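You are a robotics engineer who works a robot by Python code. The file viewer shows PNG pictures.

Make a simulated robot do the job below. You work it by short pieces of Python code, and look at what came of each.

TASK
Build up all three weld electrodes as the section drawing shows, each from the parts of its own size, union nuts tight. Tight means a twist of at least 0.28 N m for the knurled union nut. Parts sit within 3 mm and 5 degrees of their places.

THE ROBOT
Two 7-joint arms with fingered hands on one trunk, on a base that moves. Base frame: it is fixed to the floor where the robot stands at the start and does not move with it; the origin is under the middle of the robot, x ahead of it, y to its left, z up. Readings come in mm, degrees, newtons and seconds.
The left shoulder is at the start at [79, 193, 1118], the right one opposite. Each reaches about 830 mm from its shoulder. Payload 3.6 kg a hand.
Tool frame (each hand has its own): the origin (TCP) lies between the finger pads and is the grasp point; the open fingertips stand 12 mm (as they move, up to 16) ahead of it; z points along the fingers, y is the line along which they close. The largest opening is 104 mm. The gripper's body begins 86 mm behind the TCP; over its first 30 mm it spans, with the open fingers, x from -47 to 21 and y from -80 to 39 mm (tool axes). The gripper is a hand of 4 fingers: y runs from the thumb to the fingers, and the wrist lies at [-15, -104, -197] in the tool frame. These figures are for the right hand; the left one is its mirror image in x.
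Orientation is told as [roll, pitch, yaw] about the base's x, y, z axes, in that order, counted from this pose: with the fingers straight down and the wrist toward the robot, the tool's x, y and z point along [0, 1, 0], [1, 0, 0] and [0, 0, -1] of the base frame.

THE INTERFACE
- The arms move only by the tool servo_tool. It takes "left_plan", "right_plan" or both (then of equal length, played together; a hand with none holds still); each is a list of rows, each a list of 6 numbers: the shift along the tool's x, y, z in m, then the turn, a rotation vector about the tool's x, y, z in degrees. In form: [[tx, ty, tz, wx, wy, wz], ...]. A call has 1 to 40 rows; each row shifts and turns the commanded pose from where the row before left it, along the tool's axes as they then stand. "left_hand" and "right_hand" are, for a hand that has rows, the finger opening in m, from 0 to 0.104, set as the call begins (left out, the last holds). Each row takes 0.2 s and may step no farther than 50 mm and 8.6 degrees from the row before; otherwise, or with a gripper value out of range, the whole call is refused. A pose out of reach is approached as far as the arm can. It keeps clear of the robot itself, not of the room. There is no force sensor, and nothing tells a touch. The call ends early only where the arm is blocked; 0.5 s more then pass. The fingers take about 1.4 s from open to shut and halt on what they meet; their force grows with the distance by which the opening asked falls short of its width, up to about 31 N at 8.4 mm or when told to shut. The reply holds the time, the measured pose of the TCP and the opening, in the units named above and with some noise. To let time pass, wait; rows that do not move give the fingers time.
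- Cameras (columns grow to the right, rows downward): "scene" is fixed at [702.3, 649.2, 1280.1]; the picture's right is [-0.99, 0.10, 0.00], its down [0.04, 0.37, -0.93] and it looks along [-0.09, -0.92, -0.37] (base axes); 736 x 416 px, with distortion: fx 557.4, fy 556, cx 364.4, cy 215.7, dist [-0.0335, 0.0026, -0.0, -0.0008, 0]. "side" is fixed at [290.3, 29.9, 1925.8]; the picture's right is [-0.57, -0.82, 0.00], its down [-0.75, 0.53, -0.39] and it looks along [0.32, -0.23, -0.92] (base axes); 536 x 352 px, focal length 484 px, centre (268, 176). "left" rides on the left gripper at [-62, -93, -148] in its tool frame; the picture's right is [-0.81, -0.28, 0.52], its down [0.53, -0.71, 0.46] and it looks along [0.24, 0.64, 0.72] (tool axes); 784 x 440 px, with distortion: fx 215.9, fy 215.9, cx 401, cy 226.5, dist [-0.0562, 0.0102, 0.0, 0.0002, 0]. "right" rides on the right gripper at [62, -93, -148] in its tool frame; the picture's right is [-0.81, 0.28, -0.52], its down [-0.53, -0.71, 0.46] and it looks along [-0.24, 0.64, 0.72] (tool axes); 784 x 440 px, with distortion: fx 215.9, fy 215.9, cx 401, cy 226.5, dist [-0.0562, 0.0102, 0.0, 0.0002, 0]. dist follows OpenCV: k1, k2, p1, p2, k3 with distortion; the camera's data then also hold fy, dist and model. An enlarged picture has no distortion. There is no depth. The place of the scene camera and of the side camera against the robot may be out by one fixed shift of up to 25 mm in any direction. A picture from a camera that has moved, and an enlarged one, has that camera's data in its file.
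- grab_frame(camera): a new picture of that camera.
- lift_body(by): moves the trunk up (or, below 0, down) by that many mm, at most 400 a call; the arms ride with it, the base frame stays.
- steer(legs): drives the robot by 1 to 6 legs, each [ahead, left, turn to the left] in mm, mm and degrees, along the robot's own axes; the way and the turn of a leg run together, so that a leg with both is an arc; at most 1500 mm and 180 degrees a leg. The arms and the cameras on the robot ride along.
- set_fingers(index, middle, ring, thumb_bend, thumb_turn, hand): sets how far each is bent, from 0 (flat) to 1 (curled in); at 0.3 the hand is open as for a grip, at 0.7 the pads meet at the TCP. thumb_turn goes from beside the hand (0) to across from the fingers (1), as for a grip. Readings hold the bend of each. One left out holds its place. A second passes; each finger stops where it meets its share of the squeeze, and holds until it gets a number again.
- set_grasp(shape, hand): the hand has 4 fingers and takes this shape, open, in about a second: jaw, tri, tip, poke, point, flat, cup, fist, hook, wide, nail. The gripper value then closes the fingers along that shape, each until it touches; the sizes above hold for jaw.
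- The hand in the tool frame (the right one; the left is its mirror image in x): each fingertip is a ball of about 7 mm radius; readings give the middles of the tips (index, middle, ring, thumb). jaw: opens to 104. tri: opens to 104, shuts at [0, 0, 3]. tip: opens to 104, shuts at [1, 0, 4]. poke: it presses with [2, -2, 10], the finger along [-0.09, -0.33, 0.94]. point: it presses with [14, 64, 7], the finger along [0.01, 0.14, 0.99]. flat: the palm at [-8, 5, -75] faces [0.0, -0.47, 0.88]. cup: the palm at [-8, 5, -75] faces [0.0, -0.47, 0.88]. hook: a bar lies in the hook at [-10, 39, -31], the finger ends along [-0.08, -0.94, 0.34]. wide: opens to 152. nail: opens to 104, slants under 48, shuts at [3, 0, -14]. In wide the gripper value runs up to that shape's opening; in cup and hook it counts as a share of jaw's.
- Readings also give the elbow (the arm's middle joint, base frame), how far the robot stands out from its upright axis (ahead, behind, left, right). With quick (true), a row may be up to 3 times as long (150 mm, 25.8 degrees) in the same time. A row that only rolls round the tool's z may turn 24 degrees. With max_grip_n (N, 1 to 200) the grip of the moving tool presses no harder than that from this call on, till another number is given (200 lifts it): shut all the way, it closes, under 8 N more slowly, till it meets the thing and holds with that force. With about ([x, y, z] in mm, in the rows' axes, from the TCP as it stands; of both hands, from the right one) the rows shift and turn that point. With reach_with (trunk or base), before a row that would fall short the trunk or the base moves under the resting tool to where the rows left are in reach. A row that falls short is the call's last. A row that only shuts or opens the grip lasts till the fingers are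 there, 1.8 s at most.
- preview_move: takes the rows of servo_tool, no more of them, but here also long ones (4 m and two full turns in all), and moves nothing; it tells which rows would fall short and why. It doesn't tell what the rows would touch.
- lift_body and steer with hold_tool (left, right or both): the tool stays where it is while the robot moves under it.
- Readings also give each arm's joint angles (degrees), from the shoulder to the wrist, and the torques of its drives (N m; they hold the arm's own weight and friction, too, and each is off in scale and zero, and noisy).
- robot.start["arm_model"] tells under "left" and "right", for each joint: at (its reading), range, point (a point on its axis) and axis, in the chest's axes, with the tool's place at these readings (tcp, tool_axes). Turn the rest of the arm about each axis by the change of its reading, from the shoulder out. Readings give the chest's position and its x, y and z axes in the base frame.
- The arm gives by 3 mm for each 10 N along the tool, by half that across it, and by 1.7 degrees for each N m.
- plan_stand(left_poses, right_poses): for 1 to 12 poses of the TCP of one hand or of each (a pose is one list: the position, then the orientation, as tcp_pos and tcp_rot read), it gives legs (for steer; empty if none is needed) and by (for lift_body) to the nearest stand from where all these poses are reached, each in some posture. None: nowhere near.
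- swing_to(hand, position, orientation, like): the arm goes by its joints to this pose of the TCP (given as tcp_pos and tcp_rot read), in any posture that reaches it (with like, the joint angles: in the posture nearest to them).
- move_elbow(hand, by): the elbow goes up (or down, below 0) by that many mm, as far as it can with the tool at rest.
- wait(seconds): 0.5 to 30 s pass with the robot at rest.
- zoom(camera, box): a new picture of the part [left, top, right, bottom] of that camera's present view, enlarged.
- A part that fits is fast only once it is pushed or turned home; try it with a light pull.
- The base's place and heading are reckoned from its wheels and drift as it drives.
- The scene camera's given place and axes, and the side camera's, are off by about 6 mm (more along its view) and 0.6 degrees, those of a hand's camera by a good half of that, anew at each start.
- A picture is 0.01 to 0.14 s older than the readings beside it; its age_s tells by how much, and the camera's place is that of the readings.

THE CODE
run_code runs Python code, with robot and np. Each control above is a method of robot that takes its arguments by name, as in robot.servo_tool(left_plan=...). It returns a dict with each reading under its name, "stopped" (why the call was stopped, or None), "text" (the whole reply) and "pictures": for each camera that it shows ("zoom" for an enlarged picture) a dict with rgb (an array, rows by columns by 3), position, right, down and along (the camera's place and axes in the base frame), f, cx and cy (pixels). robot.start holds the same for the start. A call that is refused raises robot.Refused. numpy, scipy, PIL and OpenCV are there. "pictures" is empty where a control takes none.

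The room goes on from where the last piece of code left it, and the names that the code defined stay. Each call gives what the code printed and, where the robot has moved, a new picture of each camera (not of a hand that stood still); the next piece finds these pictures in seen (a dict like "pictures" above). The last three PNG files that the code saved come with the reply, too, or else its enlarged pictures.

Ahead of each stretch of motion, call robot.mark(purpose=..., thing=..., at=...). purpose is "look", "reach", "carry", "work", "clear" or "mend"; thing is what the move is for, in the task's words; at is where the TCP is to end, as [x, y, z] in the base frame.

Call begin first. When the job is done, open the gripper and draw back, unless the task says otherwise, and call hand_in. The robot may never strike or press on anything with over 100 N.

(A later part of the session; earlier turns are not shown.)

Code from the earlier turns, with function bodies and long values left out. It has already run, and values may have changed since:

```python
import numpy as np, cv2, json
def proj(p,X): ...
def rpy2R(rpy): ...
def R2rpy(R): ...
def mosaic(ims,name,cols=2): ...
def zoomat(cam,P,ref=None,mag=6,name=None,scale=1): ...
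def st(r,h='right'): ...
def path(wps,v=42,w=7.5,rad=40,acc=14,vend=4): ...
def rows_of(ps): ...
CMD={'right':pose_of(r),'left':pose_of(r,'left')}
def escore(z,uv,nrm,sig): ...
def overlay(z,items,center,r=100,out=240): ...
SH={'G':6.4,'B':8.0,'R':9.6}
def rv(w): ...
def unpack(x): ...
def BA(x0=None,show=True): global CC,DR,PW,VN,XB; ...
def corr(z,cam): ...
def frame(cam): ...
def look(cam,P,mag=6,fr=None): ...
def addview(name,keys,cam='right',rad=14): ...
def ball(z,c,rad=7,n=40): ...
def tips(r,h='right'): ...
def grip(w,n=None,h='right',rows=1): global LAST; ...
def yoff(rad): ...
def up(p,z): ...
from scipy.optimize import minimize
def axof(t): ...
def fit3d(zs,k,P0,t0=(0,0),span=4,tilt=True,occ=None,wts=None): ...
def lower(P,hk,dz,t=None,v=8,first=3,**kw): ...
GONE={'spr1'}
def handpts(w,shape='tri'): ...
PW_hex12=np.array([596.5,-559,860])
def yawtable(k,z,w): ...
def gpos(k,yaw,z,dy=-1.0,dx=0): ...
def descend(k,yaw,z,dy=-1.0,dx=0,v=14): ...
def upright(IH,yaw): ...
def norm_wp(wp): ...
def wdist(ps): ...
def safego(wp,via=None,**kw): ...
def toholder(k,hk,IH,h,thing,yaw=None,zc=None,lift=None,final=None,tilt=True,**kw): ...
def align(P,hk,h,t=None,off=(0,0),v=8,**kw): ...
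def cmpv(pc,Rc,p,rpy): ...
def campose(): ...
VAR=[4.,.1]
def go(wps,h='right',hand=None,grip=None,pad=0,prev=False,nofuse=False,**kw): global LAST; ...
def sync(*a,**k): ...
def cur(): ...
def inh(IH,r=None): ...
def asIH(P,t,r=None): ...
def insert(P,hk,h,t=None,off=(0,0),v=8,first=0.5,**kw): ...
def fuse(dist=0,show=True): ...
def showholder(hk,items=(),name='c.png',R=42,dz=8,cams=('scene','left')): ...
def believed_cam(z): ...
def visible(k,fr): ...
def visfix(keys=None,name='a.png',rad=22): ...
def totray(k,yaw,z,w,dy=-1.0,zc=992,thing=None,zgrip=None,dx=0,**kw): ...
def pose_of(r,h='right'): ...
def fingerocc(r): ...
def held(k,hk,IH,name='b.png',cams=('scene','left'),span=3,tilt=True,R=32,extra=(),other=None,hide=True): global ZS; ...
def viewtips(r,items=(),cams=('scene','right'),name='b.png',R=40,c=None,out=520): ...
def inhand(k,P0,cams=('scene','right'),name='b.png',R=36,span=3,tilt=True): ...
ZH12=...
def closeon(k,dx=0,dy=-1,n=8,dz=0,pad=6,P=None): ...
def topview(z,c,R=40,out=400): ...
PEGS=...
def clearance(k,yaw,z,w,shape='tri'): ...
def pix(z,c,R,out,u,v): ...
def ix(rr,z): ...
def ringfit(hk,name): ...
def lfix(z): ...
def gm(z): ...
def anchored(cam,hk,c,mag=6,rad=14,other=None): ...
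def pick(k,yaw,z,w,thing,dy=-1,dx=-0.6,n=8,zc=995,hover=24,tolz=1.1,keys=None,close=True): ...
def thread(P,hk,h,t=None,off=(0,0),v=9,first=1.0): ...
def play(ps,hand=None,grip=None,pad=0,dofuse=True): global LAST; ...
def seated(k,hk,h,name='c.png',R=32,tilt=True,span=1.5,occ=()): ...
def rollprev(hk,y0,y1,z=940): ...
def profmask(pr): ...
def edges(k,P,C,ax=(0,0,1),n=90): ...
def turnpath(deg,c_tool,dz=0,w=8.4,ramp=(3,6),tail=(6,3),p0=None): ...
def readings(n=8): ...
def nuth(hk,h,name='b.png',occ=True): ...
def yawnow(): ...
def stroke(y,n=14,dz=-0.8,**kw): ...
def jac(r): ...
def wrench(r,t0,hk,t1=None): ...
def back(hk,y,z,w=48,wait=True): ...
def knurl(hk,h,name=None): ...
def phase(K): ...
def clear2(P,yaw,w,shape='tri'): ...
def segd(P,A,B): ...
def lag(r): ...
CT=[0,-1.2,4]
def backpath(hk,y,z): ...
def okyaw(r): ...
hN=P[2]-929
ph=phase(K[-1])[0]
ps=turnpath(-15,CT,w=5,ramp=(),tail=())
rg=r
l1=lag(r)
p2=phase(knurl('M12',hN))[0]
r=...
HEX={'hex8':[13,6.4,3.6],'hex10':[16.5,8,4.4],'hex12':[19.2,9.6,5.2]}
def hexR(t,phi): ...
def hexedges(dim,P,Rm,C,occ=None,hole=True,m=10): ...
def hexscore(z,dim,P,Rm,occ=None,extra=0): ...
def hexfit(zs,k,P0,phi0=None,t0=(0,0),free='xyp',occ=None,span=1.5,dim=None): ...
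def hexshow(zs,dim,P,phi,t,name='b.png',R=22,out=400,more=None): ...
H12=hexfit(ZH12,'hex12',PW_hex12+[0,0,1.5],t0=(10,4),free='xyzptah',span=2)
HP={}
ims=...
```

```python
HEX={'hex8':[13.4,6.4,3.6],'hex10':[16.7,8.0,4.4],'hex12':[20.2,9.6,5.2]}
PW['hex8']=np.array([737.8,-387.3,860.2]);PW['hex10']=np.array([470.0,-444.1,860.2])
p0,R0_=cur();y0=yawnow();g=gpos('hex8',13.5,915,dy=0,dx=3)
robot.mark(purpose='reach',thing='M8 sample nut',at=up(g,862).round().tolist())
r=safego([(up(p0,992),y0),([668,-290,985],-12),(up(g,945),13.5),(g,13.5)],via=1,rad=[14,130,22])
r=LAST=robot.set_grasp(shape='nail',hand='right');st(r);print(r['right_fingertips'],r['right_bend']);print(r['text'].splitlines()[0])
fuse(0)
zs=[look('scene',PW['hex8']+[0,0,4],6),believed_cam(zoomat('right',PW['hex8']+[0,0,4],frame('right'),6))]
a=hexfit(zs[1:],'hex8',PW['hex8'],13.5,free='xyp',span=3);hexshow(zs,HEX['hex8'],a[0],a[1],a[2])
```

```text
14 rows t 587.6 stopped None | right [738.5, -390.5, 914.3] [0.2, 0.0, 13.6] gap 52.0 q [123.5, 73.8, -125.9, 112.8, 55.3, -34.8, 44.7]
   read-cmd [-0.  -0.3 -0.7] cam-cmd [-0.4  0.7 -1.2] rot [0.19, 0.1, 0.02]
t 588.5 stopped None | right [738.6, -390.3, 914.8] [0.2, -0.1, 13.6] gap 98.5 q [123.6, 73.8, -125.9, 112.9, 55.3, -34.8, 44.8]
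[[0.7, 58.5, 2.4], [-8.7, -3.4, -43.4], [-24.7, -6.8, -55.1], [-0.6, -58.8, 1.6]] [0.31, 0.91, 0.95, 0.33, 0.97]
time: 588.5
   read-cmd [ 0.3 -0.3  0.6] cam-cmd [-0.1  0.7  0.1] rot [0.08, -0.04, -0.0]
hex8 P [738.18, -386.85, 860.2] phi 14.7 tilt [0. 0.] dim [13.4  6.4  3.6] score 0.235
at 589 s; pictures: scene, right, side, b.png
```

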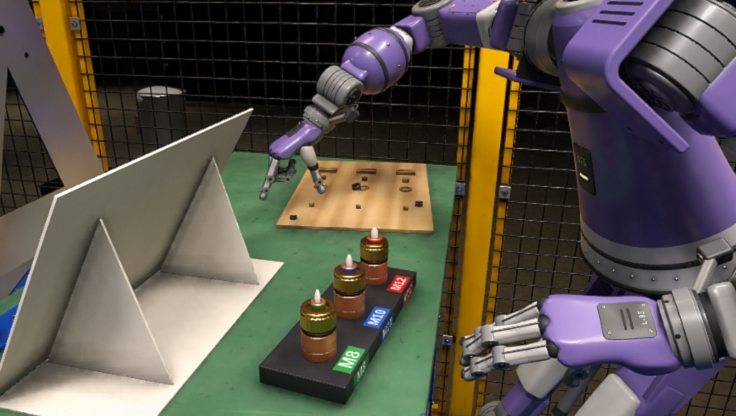

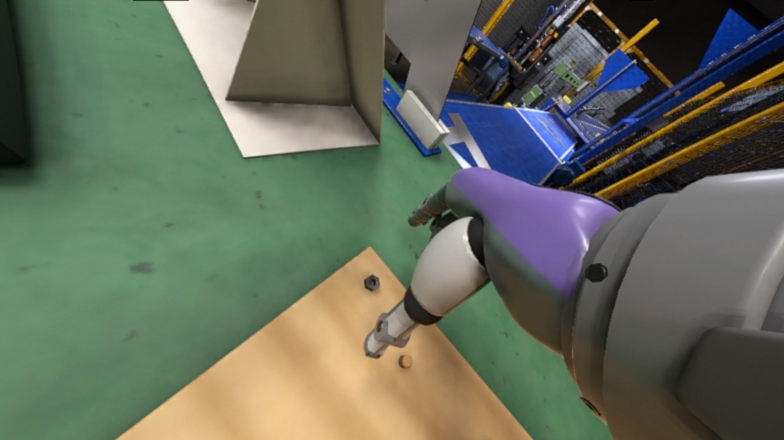

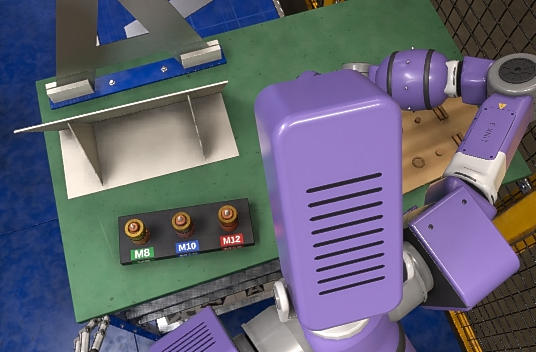

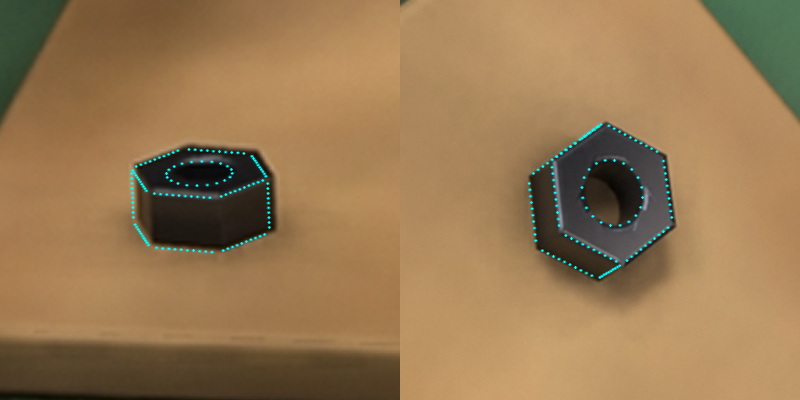

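```python
def hexfix(k,phi,t=(0,0),span=2.5,occ=None):
    z=believed_cam(zoomat('right',PW[k]+[0,0,4],frame('right'),6));a=hexfit([z],k,PW[k],phi,t0=t,free='xyp',span=span,occ=occ)
    ref=PW[k]+[0,0,4];d=ref-z['position'];d/=np.linalg.norm(d);e=PW[k]-a[0];e-=d*(e@d);kk=0.8;CMD['right']=(cur()[0]+kk*e,cur()[1]);VAR[0]=.08;print('   hexfix',(kk*e).round(2));return a
a=hexfix('hex8',14)
g=gpos('hex8',14,880,dy=0,dx=2.5);r=go([(g,14)],hand=24,v=12,acc=6,vend=2,pad=2);print(r['right_fingertips'],r['right_bend'])
def viewhex(k,P,phi,t=(0,0),cams=('scene','right'),R=30,dz=6,name='b.png',hk=None):
    ims=[];p,Rt=cur();T=p+np.array(LAST['right_fingertips'])@Rt.T;c=P+[0,0,dz]
    for cam in cams:
        z=believed_cam(zoomat('right',c,frame('right'),4.5)) if cam=='right' else (anchored(cam,hk,c) if hk else look(cam,c,6))
        it=[(ball(z,T[i],6.5),(255,255,0)) for i in(0,3)]+[(proj(z,hexedges(HEX[k],P,hexR(t,phi),z['position'])[0]),(0,255,255))]
        ims.append(overlay(z,it,proj(z,c),R*z['f']/((c-z['position'])@z['along']),560))
    mosaic(ims,name,len(ims))
viewhex('hex8',PW['hex8'],14,R=36,dz=18)
```

```text
hex8 P [738.18, -386.85, 860.2] phi 14.7 tilt [0. 0.] dim [13.4  6.4  3.6] score 0.235
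   hexfix [-0.3 -0.4 -0.1]
7 rows t 590.4 stopped None | right [738.7, -388.3, 880.2] [-0.3, 0.2, 14.0] gap 21.7 q [117.3, 71.3, -125.3, 110.0, 48.5, -31.2, 49.9]
   read-cmd [0.3 1.4 0.2] cam-cmd [-1.5  0.2  1.1] rot [-0.34, 0.15, -0.02]
[[3.7, 12.5, -16.0], [-9.5, -3.2, -48.7], [-25.1, -7.8, -56.7], [2.7, -17.7, -16.0]] [0.74, 0.94, 0.96, 0.5, 1.0]
at 590 s; pictures: scene, right, side, b.png
```

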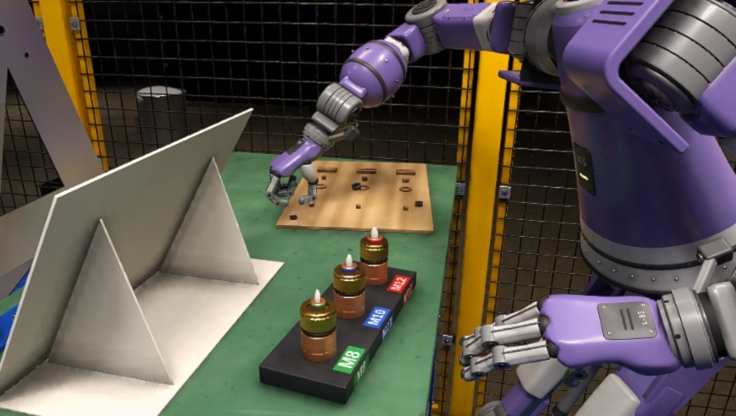

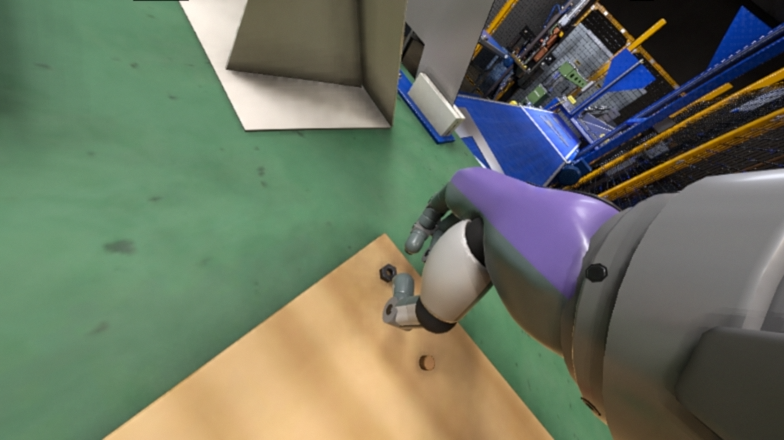

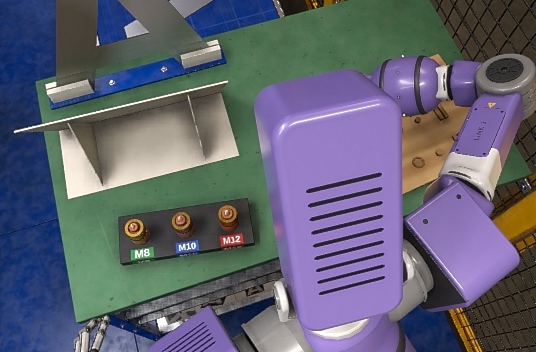

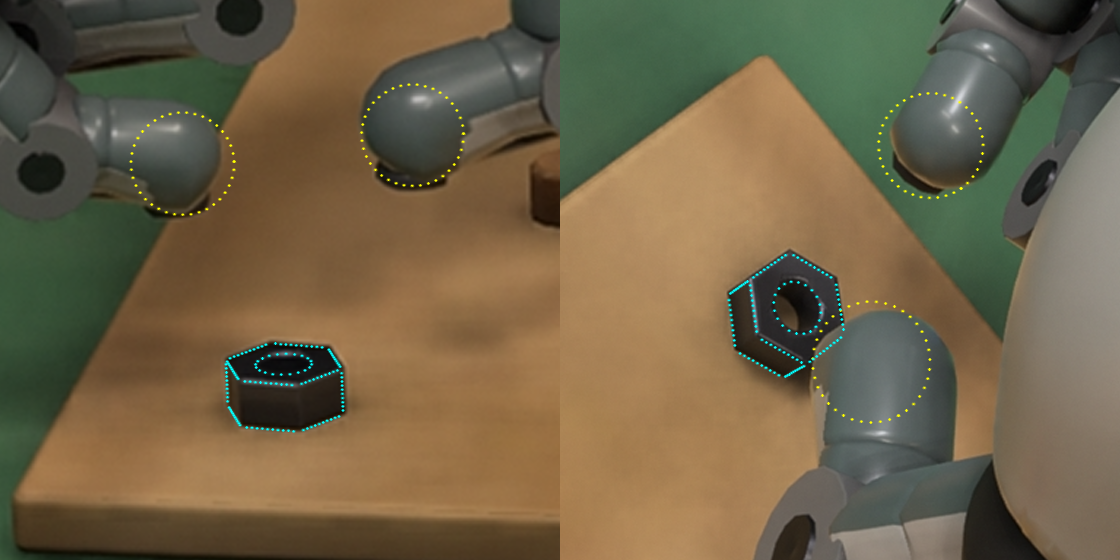

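```python
g=gpos('hex8',14,854.6,dy=-2.2,dx=2.7);p0=cur()[0]
r=go([(up(g,p0[2]-10),14),(g,14)],v=9,acc=6,vend=2,rad=4);print(r['right_fingertips'],r['right_joint torques'])
a=hexfix('hex8',14,occ=None);print('in tool',(cur()[1].T@(PW['hex8']-cur()[0])).round(1))
viewhex('hex8',PW['hex8'],14,R=30,dz=6)
```

```text
4 rows t 591.6 stopped None | right [740.3, -387.8, 852.9] [-0.2, 0.2, 14.0] gap 23.8 q [111.9, 69.1, -123.9, 106.9, 43.1, -28.6, 54.4]
   read-cmd [-0.3  1.6 -1.7] cam-cmd [-0.5  1.7  0.7] rot [-0.29, 0.1, -0.05]
[[1.2, 19.3, -13.1], [-9.0, -4.2, -46.7], [-25.4, -6.6, -55.7], [2.7, -19.4, -14.9]] [9.98, 0.38, 6.79, 0.59, -0.32, 0.5, -0.02]
hex8 P [738.84, -387.36, 860.2] phi 13.9 tilt [0. 0.] dim [13.4  6.4  3.6] score 0.167
   hexfix [-0.6 -0.1 -0.4]
in tool [ 2.  -1.7 -6.2]
at 592 s; pictures: scene, right, side, b.png
```

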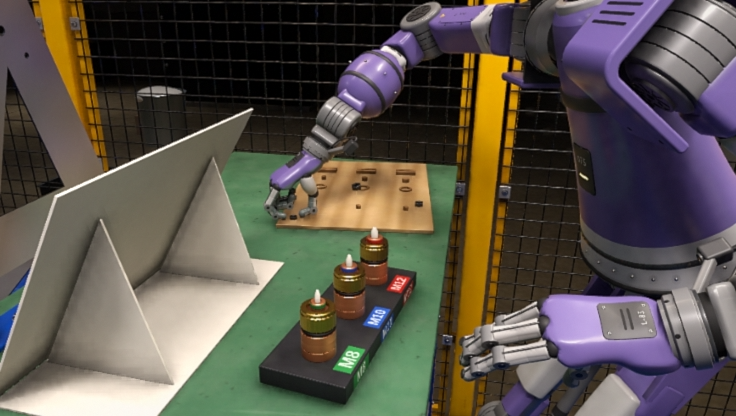

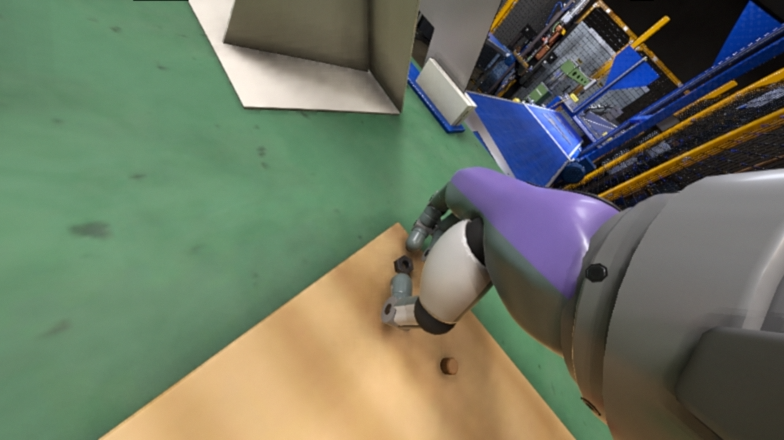

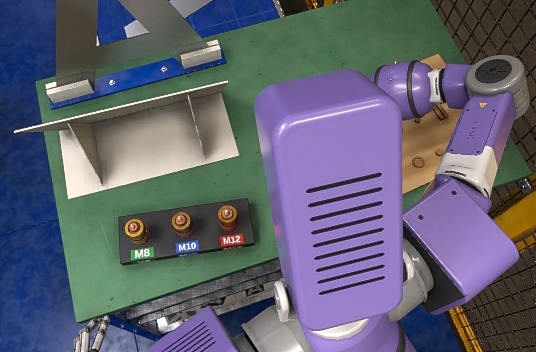

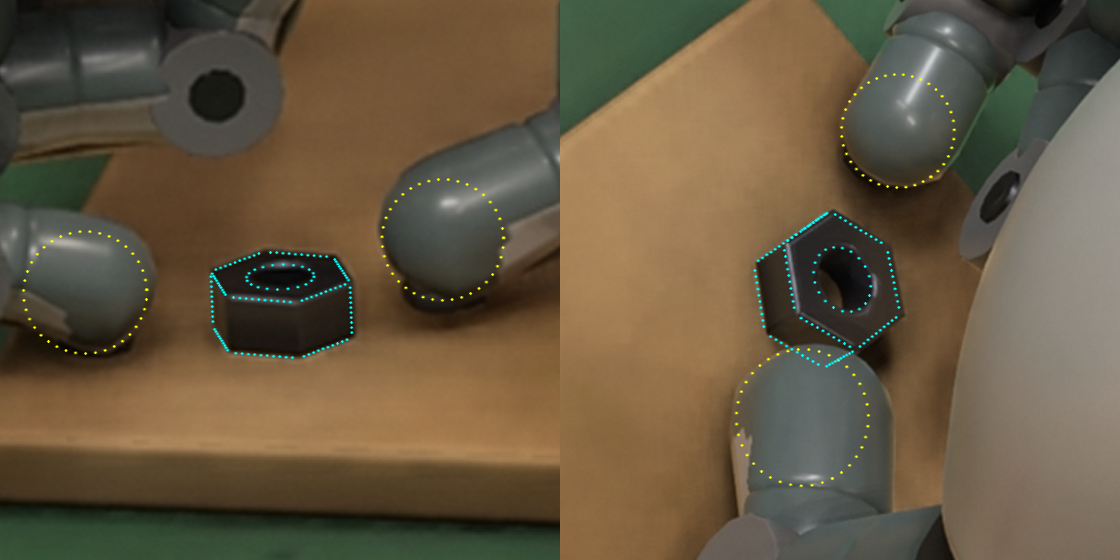

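```python
p,R=cur();r=go([(p+R@[0,-1.5,1.3],R)],v=3,vend=2,nofuse=True);print(r['right_fingertips'],r['right_joint torques'])
r=grip(0,5);print(r['right_joint torques'])
def hexheld(k,P0,phi0,t0=(0,0),cams=('scene','right'),hk=None,span=2,R=22,name='b.png',free='xyzpt'):
    c=P0+[0,0,4];zs=[]
    for cam in cams:
        zs.append(believed_cam(zoomat('right',c,frame('right'),5)) if cam=='right' else (anchored(cam,hk,c*.6+PW[hk]*.4,6,rad=10) if hk else look(cam,c,6)))
    p,Rt=cur();T=np.array(LAST['right_fingertips']);occ=[]
    for i,s in((0,1),(3,-1)):
        for a_ in(0,6,12,18): occ.append((p+Rt@(T[i]+([0,s*a_,-a_*.1] if LAST['right_shape']=='nail' else [0,s*a_*.6,-a_*.8])),6.3))
    a=hexfit(zs,k,P0,phi0,t0=t0,free=free,occ=occ,span=span);hexshow(zs,HEX[k],a[0],a[1],a[2],name=name,R=R,out=500)
    print('   in tool',(Rt.T@(a[0]-p)).round(1),'axis',(Rt.T@axof(a[2])).round(3).tolist(),('rel holder %s'%(a[0]-PW[hk]).round(2).tolist()) if hk else '');return a
a=hexheld('hex8',PW['hex8'],14)
```

```text
1 rows t 592.3 stopped None | right [739.9, -388.7, 854.7] [-0.2, 0.2, 14.0] gap 23.8 q [111.7, 69.1, -123.9, 106.8, 43.1, -28.4, 54.4]
[[2.0, 18.8, -13.6], [-9.0, -4.2, -46.7], [-25.4, -6.6, -55.7], [2.7, -19.4, -14.9]] [9.73, 1.13, 6.68, 1.05, -0.29, 0.38, -0.01]
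t 593.8 stopped None | right [738.5, -389.1, 852.6] [-0.2, 0.2, 14.0] gap 8.5 q [111.7, 69.3, -123.8, 107.0, 43.0, -28.5, 54.4]
   tips [[2.9, 10.0, -12.9], [-8.6, -4.0, -53.6], [-24.7, -7.1, -60.6], [3.1, -14.1, -16.0]] [0.74, 0.97, 0.99, 0.5, 1.0] None
[10.41, 0.75, 6.23, 0.86, -0.18, 0.37, -0.04]
hex8 P [735.66, -386.6, 860.79] phi 13.5 tilt [-0.8  0.5] dim [13.4  6.4  3.6] score 0.157
   in tool [ 3.2 -2.1 -8.1] axis [0.01, -0.012, -1.0]
at 594 s; pictures: scene, right, side, b.png
```

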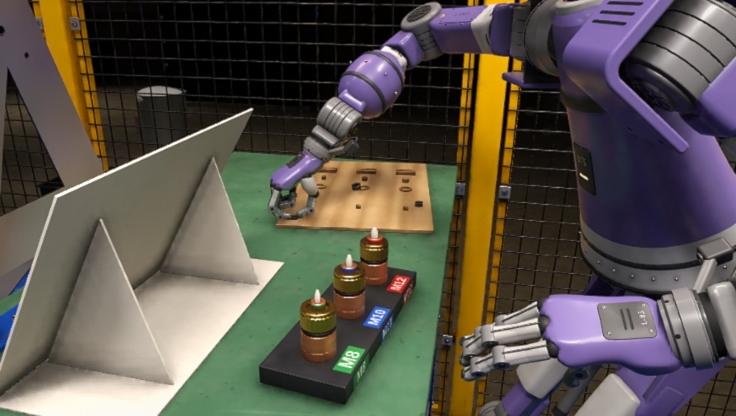

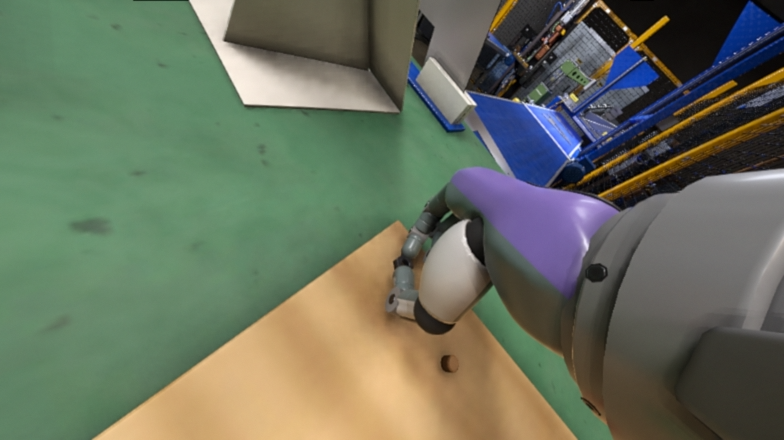

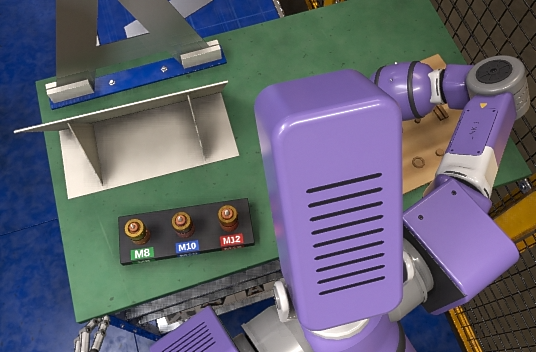

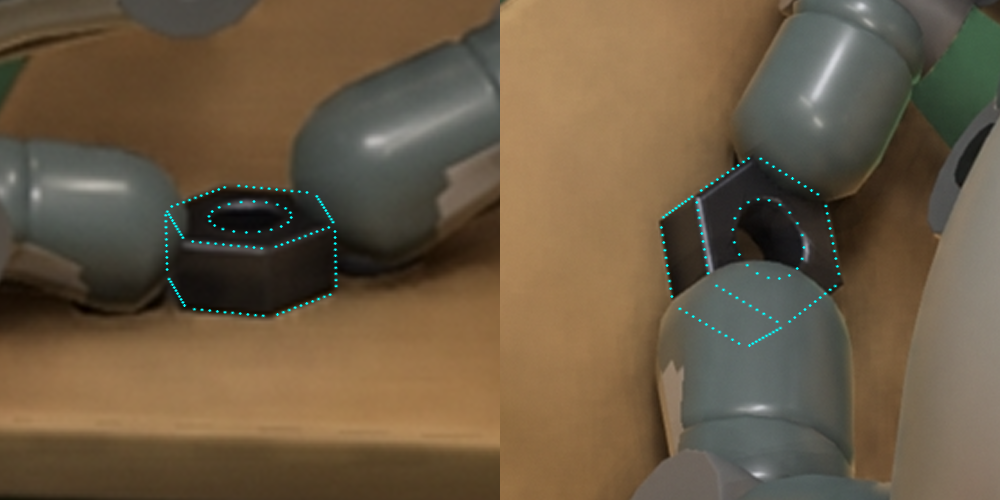

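```python
p,R=cur();IHx=(R.T@(a[0]-p),a[1]-yawnow())
robot.mark(purpose='carry',thing='M8 sample nut',at=[699,95,945])
r=go([(p+[0,0,30],R)],v=8,acc=4,vend=3);print(r['right_fingertips'])
a=hexheld('hex8',cur()[0]+cur()[1]@IHx[0],14)
```

```text
5 rows t 595.2 stopped None | right [738.5, -389.1, 882.8] [-0.2, 0.2, 14.0] gap 8.5 q [116.6, 71.7, -123.7, 110.0, 49.6, -31.9, 48.5]
   read-cmd [0.1 0.1 0.1] cam-cmd [-0.2 -0.9  1.5] rot [-0.15, 0.15, -0.03]
[[2.9, 10.0, -12.9], [-8.0, -2.8, -56.9], [-25.2, -5.6, -64.0], [3.1, -14.1, -16.0]]
hex8 P [736.63, -386.98, 889.94] phi 14.0 tilt [-1.8 -0.6] dim [13.4  6.4  3.6] score 0.169
   in tool [ 2.7 -1.2 -6.9] axis [-0.005, -0.034, -0.999]
at 595 s; pictures: scene, right, side, b.png
```

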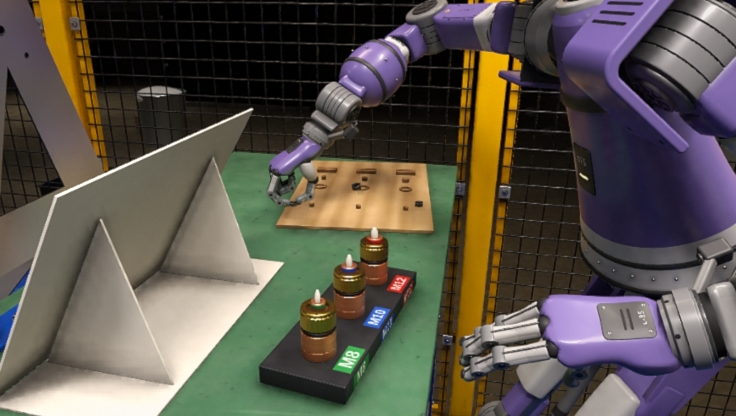

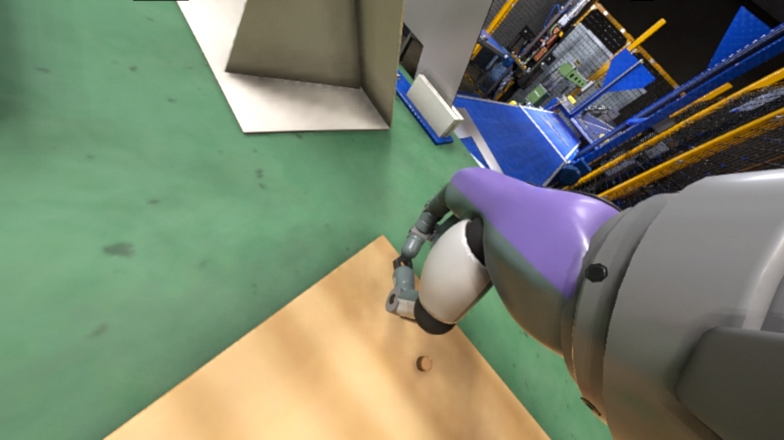

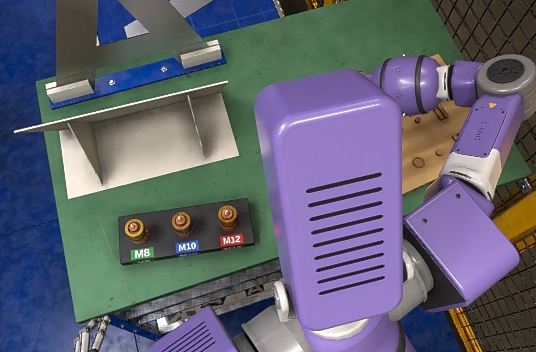

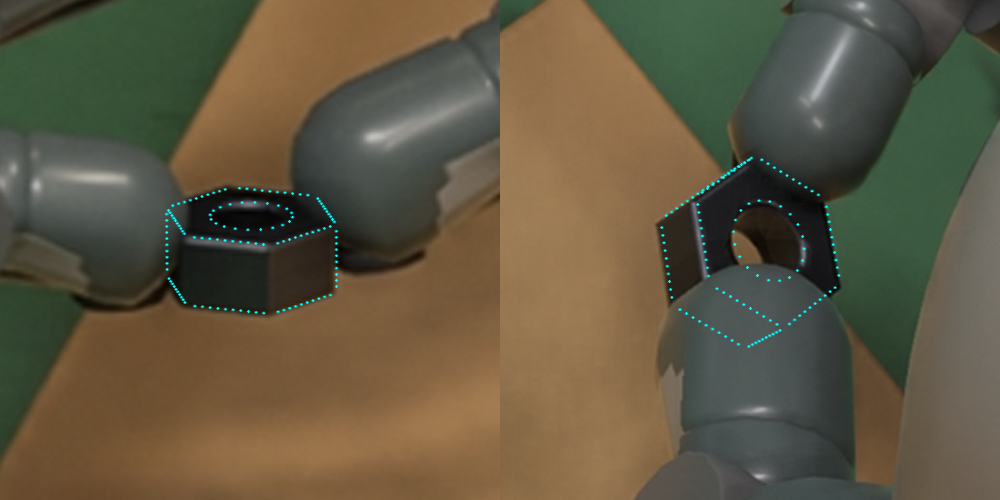

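```python
IHb=np.array([2.9,-1.6,-7.3]);GONE.add('hex8')
R=rpy2R([0,0,20]);g=PW['M8']+[0,0,43]-R@IHb;p0,R0_=cur()
r=safego([(up(p0,930),R0_),([690,-250,982],17),(up(g,984),R),(g,R)],via=1,rad=[35,130,14],v=34,acc=8)
print(r['right_fingertips'])
a=hexheld('hex8',cur()[0]+cur()[1]@IHb,20,cams=('scene','left'),hk='M8',span=3,R=24)
```

```text
21 rows t 599.9 stopped None | right [702.7, 91.4, 964.9] [0.1, -0.1, 20.0] gap 8.1 q [110.7, -1.9, -100.7, 95.6, 49.7, -74.5, 86.9]
   read-cmd [ 1.  -1.6  0.2] cam-cmd [-1.   0.1  2.8] rot [0.1, -0.04, -0.12]
[[4.2, 9.8, -13.2], [-8.0, -2.8, -56.9], [-25.2, -5.6, -64.0], [3.1, -14.1, -16.0]]
hex8 P [699.83, 94.02, 970.94] phi 17.4 tilt [-10.1   0.5] dim [13.4  6.4  3.6] score 0.180
   in tool [ 2.3 -1.2 -4.9] axis [0.069, -0.161, -0.985] rel holder [0.59, -1.12, 41.94]
at 600 s; pictures: scene, right, side, b.png
```

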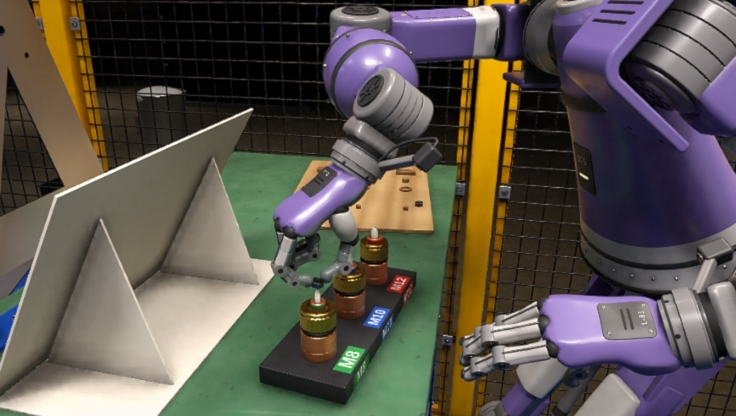

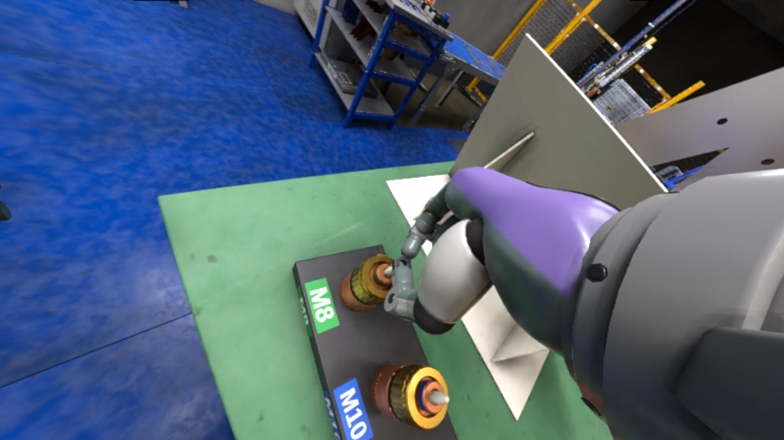

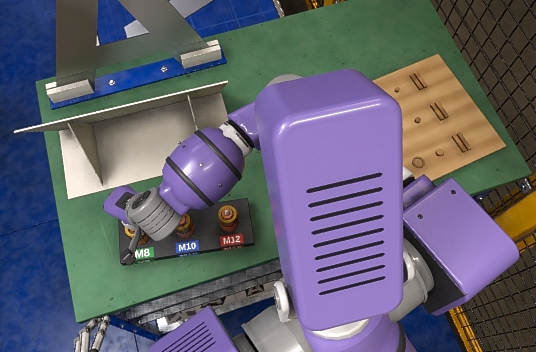

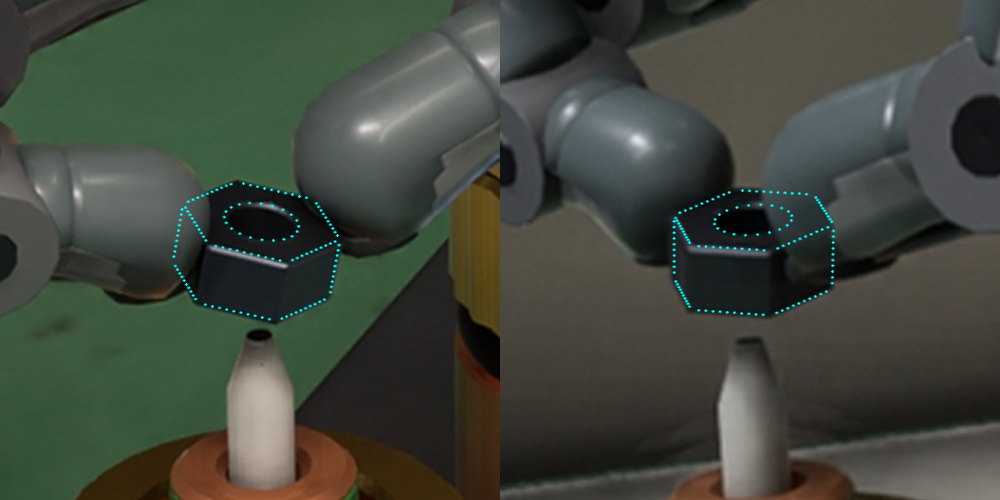

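```python
def pintip(hk,k):
    H=PW[hk];zs=[anchored(cam,hk,H+[0,0,25],6,rad=10) for cam in('scene','left')];out=[]
    def sc(d):
        s=0
        for z in zs:
            v=np.cross(H-z['position'],[0,0,1]);v/=np.linalg.norm(v);zz=np.arange(24,29.6,.3);rr=SH[k]/2
            X=np.concatenate([H+[d[0],d[1],0]+sg*rr*v+np.c_[0*zz,0*zz,zz] for sg in(1,-1)]);uv=proj(z,X);t=proj(z,X+[0,0,.1])-uv;t/=np.linalg.norm(t,axis=1)[:,None]
            s+=escore(z,uv[None],np.c_[-t[:,1],t[:,0]],1.5)[0]
        return s
    G=[(x,y) for x in np.arange(-1.6,1.61,.15) for y in np.arange(-2,2.01,.2)];d=np.array(G[int(np.argmax([sc(g) for g in G]))]);print('pin off',d.round(2));return d
off=pintip('M8','G')
def hexdown(a,k,hk,h,off,gain=1.0,first=3,v=6):
    P,phi,t,dim=a;p,R=cur();ax=axof(t);c=P+ax*dim[1]/2;Q=rv(np.array([t[1],-t[0],0])*gain);tgt=PW[hk]+[off[0],off[1],0]
    p1=np.r_[tgt[:2],c[2]-first]+Q@(p-c);p2=up(p1,p1[2]-(c[2]-first-dim[1]/2-929-h))
    ps=path([cur(),(p1,Q@R)],v=6,w=5.5,acc=30,vend=5)+path([(p1,Q@R),(p2,Q@R)],v=v,acc=5,vend=2.5)[1:]
    return play(ps)
r=hexdown(a,'hex8','M8',26.5,off,gain=1.05);print(r['right_fingertips'])
a2=hexheld('hex8',PW['M8']+[off[0],off[1],26.5],18,cams=('scene','left'),hk='M8',span=2.5,R=24)
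```

```text
pin off [ 0.1 -0. ]
5 rows t 601.1 stopped None | right [701.8, 93.8, 949.8] [4.2, 9.8, 20.3] gap 8.1 q [107.5, -1.5, -97.5, 88.0, 59.9, -71.1, 77.7]
   read-cmd [ 1.6  0.3 -0.5] cam-cmd [ 2.2 -1.8  0.7] rot [-0.05, 0.03, -0.06]
[[4.2, 9.8, -13.2], [-8.0, -2.8, -56.9], [-25.2, -5.6, -64.0], [3.1, -14.1, -16.0]]
hex8 P [700.22, 95.12, 956.79] phi 17.9 tilt [-0.9  4.5] dim [13.4  6.4  3.6] score 0.126
   in tool [ 2.7 -1.3 -6.1] axis [0.151, -0.158, -0.976] rel holder [0.99, -0.02, 27.78]
at 601 s; pictures: scene, right, side, b.png
```

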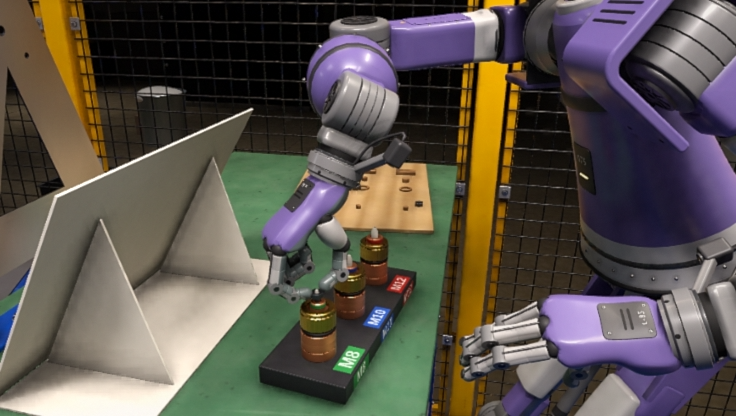

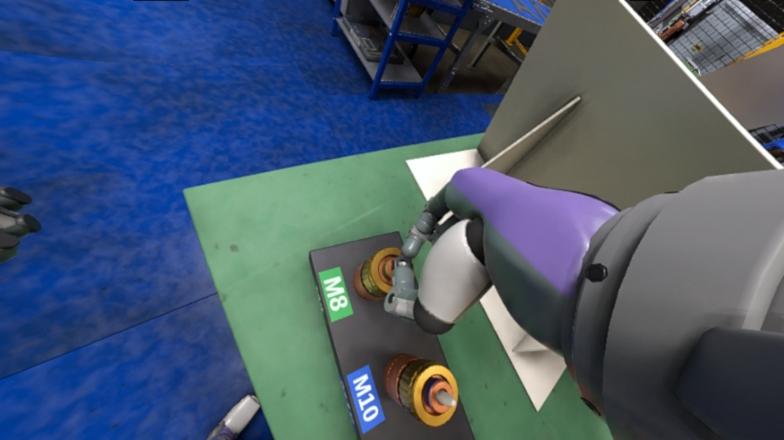

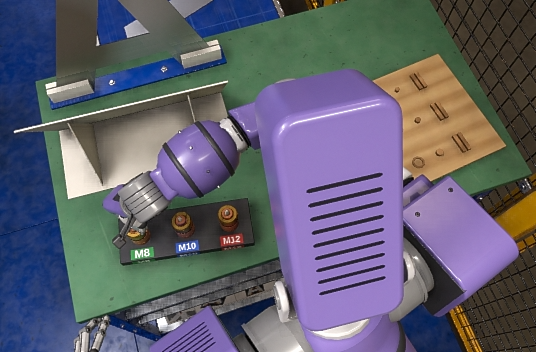

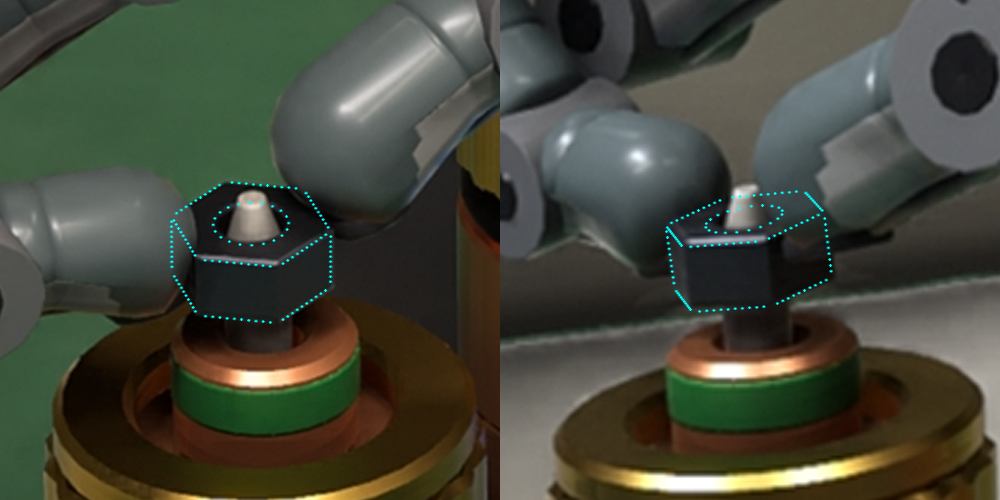

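```python
p,R=cur();r=go([(p+[-0.9,0,-3.6],R)],v=3,vend=2,nofuse=True)
robot.mark(purpose='clear',thing='M8 sample nut',at=up(cur()[0],985).round().tolist())
r=grip(26)
a=hexheld('hex8',PW['M8']+[0,0,22.3],18,cams=('scene','left'),hk='M8',span=1.5,R=26)
```

```text
2 rows t 601.8 stopped None | right [701.1, 93.7, 946.0] [4.1, 9.7, 20.2] gap 8.1 q [107.2, -1.5, -97.7, 88.1, 59.3, -70.9, 78.0]
t 603.3 stopped None | right [701.0, 93.7, 946.1] [4.1, 9.8, 20.2] gap 24.7 q [107.2, -1.5, -97.7, 88.1, 59.4, -70.9, 78.0]
   tips [[2.0, 20.8, -13.0], [-8.3, -3.0, -46.8], [-24.6, -7.0, -56.4], [1.7, -20.4, -13.7]] [0.71, 0.93, 0.95, 0.5, 1.0] None
hex8 P [698.99, 94.85, 951.18] phi 18.5 tilt [-1.1  2.5] dim [13.4  6.4  3.6] score 0.139
   in tool [ 2.4 -1.4 -4.1] axis [0.119, -0.173, -0.978] rel holder [-0.25, -0.28, 22.17]
at 603 s; pictures: scene, right, side, b.png
```

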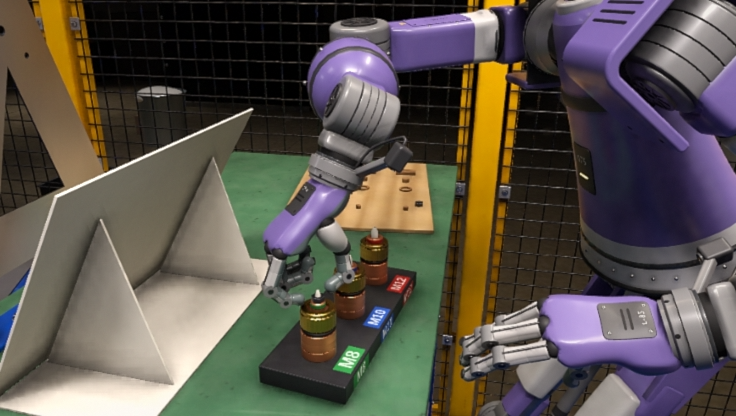

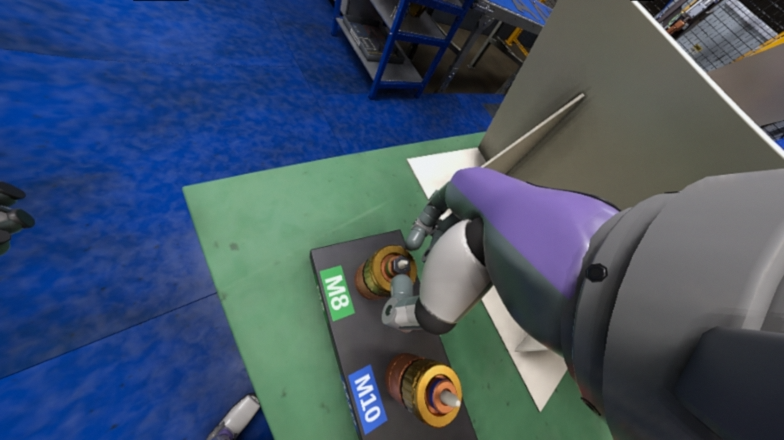

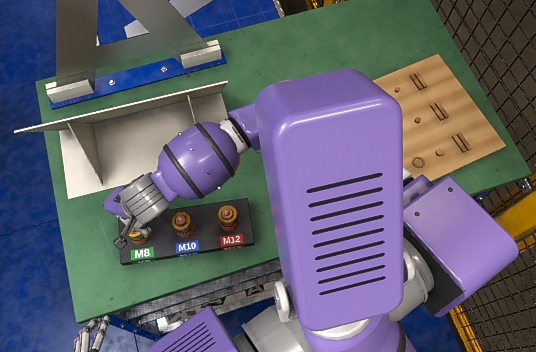

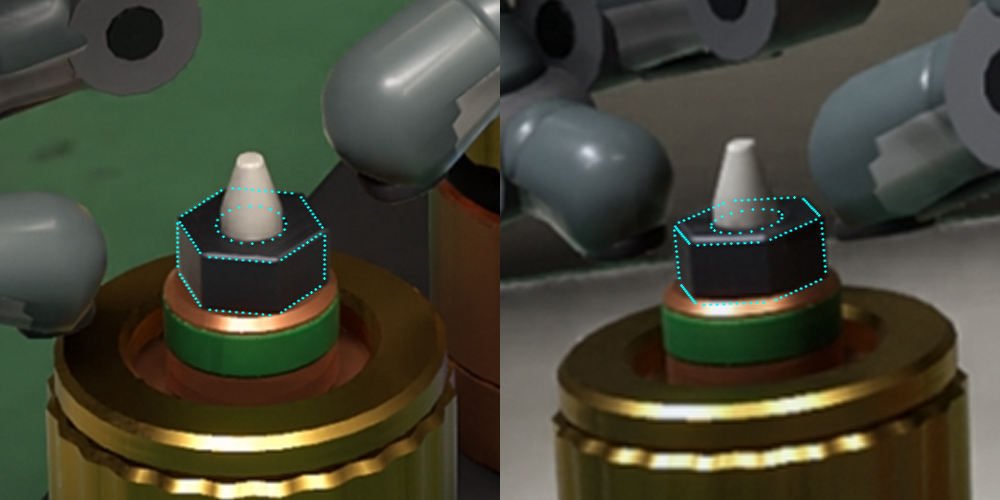

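```python
print(PEGS)
def nailclear(P,yaw,w):
    R=rpy2R([0,0,yaw]);o=[]
    for i,(Q,rr,hh) in enumerate(PEGS):
        e=R.T@(Q-P);g=w/2;yy=np.clip(abs(e[1]),g+7,g+36);o.append((round(np.hypot(e[0],abs(e[1])-yy)-8.5-rr),i,hh))
    return sorted(o)[:2]
for y in(-13,47,107): print('hex10',y,nailclear(PW['hex10'],y,27))
for y in(-63.4,-3.4,56.6,116.6): print('hex12',y,nailclear(H12[0],y,30))
for y in(-13,47,107):
    p0,R0_=cur();g=gpos('hex10',y,853,dy=-1,dx=2.7);ps=path([cur(),(up(p0,990),R0_),(np.array([620,-250,985.]),rpy2R([0,0,(20+y)/2])),(up(g,930),rpy2R([0,0,y])),(g,rpy2R([0,0,y]))],v=60,w=12,acc=60,vend=40)
    print(y,wdist(ps).min().round(),robot.preview_move(right_plan=rows_of(ps))['text'].splitlines()[0])
```

```text
[(array([ 699.1, -455.3,  869. ]), 6.5, 9), (array([ 601.1, -437.6,  869. ]), 6.5, 9), (array([ 502.5, -420.3,  869. ]), 6.5, 9), (array([ 667.1, -642.7,  870. ]), 6.5, 10), (array([ 568.8, -625.4,  870. ]), 8, 10), (array([ 470.1, -607.7,  870. ]), 10, 10), (array([ 678.3, -584.2,  863. ]), 17, 3), (array([ 578.7, -567.6,  863. ]), 17, 3), (array([ 480.9, -549.7,  863. ]), 17, 3)]
hex10 -13 [(16, 2, 9), (70, 1, 9)]
hex10 47 [(-7, 2, 9), (57, 8, 3)]
hex10 107 [(24, 2, 9), (33, 8, 3)]
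hex12 -63.4 [(2, 7, 3), (36, 4, 10)]
hex12 -3.4 [(-14, 7, 3), (14, 6, 3)]
hex12 56.6 [(-15, 7, 3), (7, 4, 10)]
hex12 116.6 [(2, 7, 3), (36, 4, 10)]
-13 168.0 right hand would fall short: row 6, 7, 8, 9, 10, 11, 12 (row 6: joint 4 at its end (1 is at the shoulder); short by 26.0 mm and 2.0 degrees; another posture of the arm reaches the last pose; with reach_with the robot looks for a place from which the rows are in reach)
47 229.0 right hand would fall short: row 7, 8, 9, 10 (row 7: joint 4 at its end (1 is at the shoulder); short by 38.0 mm and 1.0 degrees; another posture of the arm reaches the last pose; with reach_with the robot looks for a place from which the rows are in reach)
107 288.0 every row is in reach
at 603 s; pictures: scene, side
```

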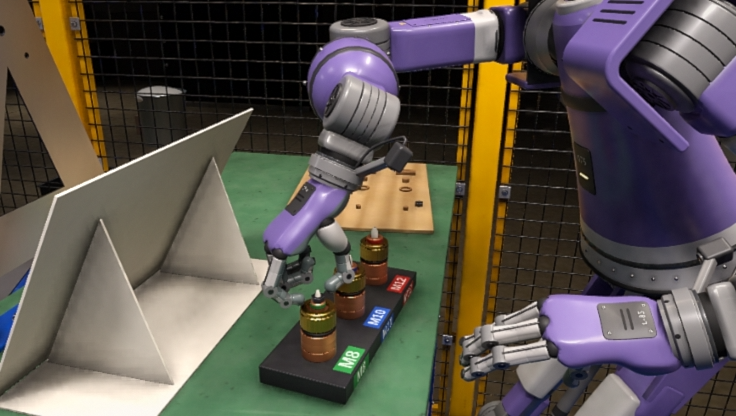

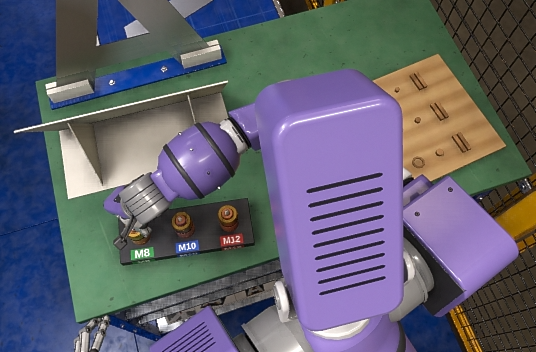

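```python
def Rnail(yaw,lean=3.0):
    R=rpy2R([0,0,yaw])@rv([lean,0,0])
    return R if (R@[0,-12,0])[2]<0 else rpy2R([0,0,yaw])@rv([-lean,0,0])
def nailpose(P,R,above,mid=(2.7,-1.2,-14.0)):
    return P+[0,0,6.7+above]-R@np.array(mid)
R=Rnail(107);print(R2rpy(R));p0,R0_=cur();g=nailpose(PW['hex10'],R,26)
robot.mark(purpose='reach',thing='M10 sample nut',at=up(g,853).round().tolist())
r=safego([(up(p0,990),R0_),([610,-230,985],66),(up(g,930),R),(g,R)],via=1,rad=[14,130,25],hand=27)
print(r['right_fingertips'],r['right_joint torques']);T0=r['right_joint torques']
a=hexfix('hex10',47,span=3);print('in tool',(cur()[1].T@(PW['hex10']-cur()[0])).round(1))
viewhex('hex10',PW['hex10'],47,R=36,dz=16)
```

```text
[ -0.  -3. 107.]
20 rows t 607.7 stopped None | right [473.0, -441.1, 878.6] [-0.1, -3.3, 107.0] gap 26.3 q [103.1, 100.5, -113.8, 114.3, 121.3, -66.9, -110.8]
   read-cmd [ 1.   0.4 -0.4] cam-cmd [ 0.4 -2.6 -1.3] rot [0.3, -0.02, -0.08]
[[2.7, 20.3, -13.0], [-8.3, -3.0, -46.8], [-24.6, -7.5, -55.4], [1.8, -21.9, -13.9]] [2.99, 2.0, 5.8, 1.11, 0.56, -0.19, 0.0]
hex10 P [470.83, -442.95, 860.2] phi 47.1 tilt [0. 0.] dim [16.7  8.   4.4] score 0.194
   hexfix [-0.6 -0.6 -0.5]
in tool [ 2.3 -1.4 17.4]
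at 608 s; pictures: scene, right, side, b.png
```

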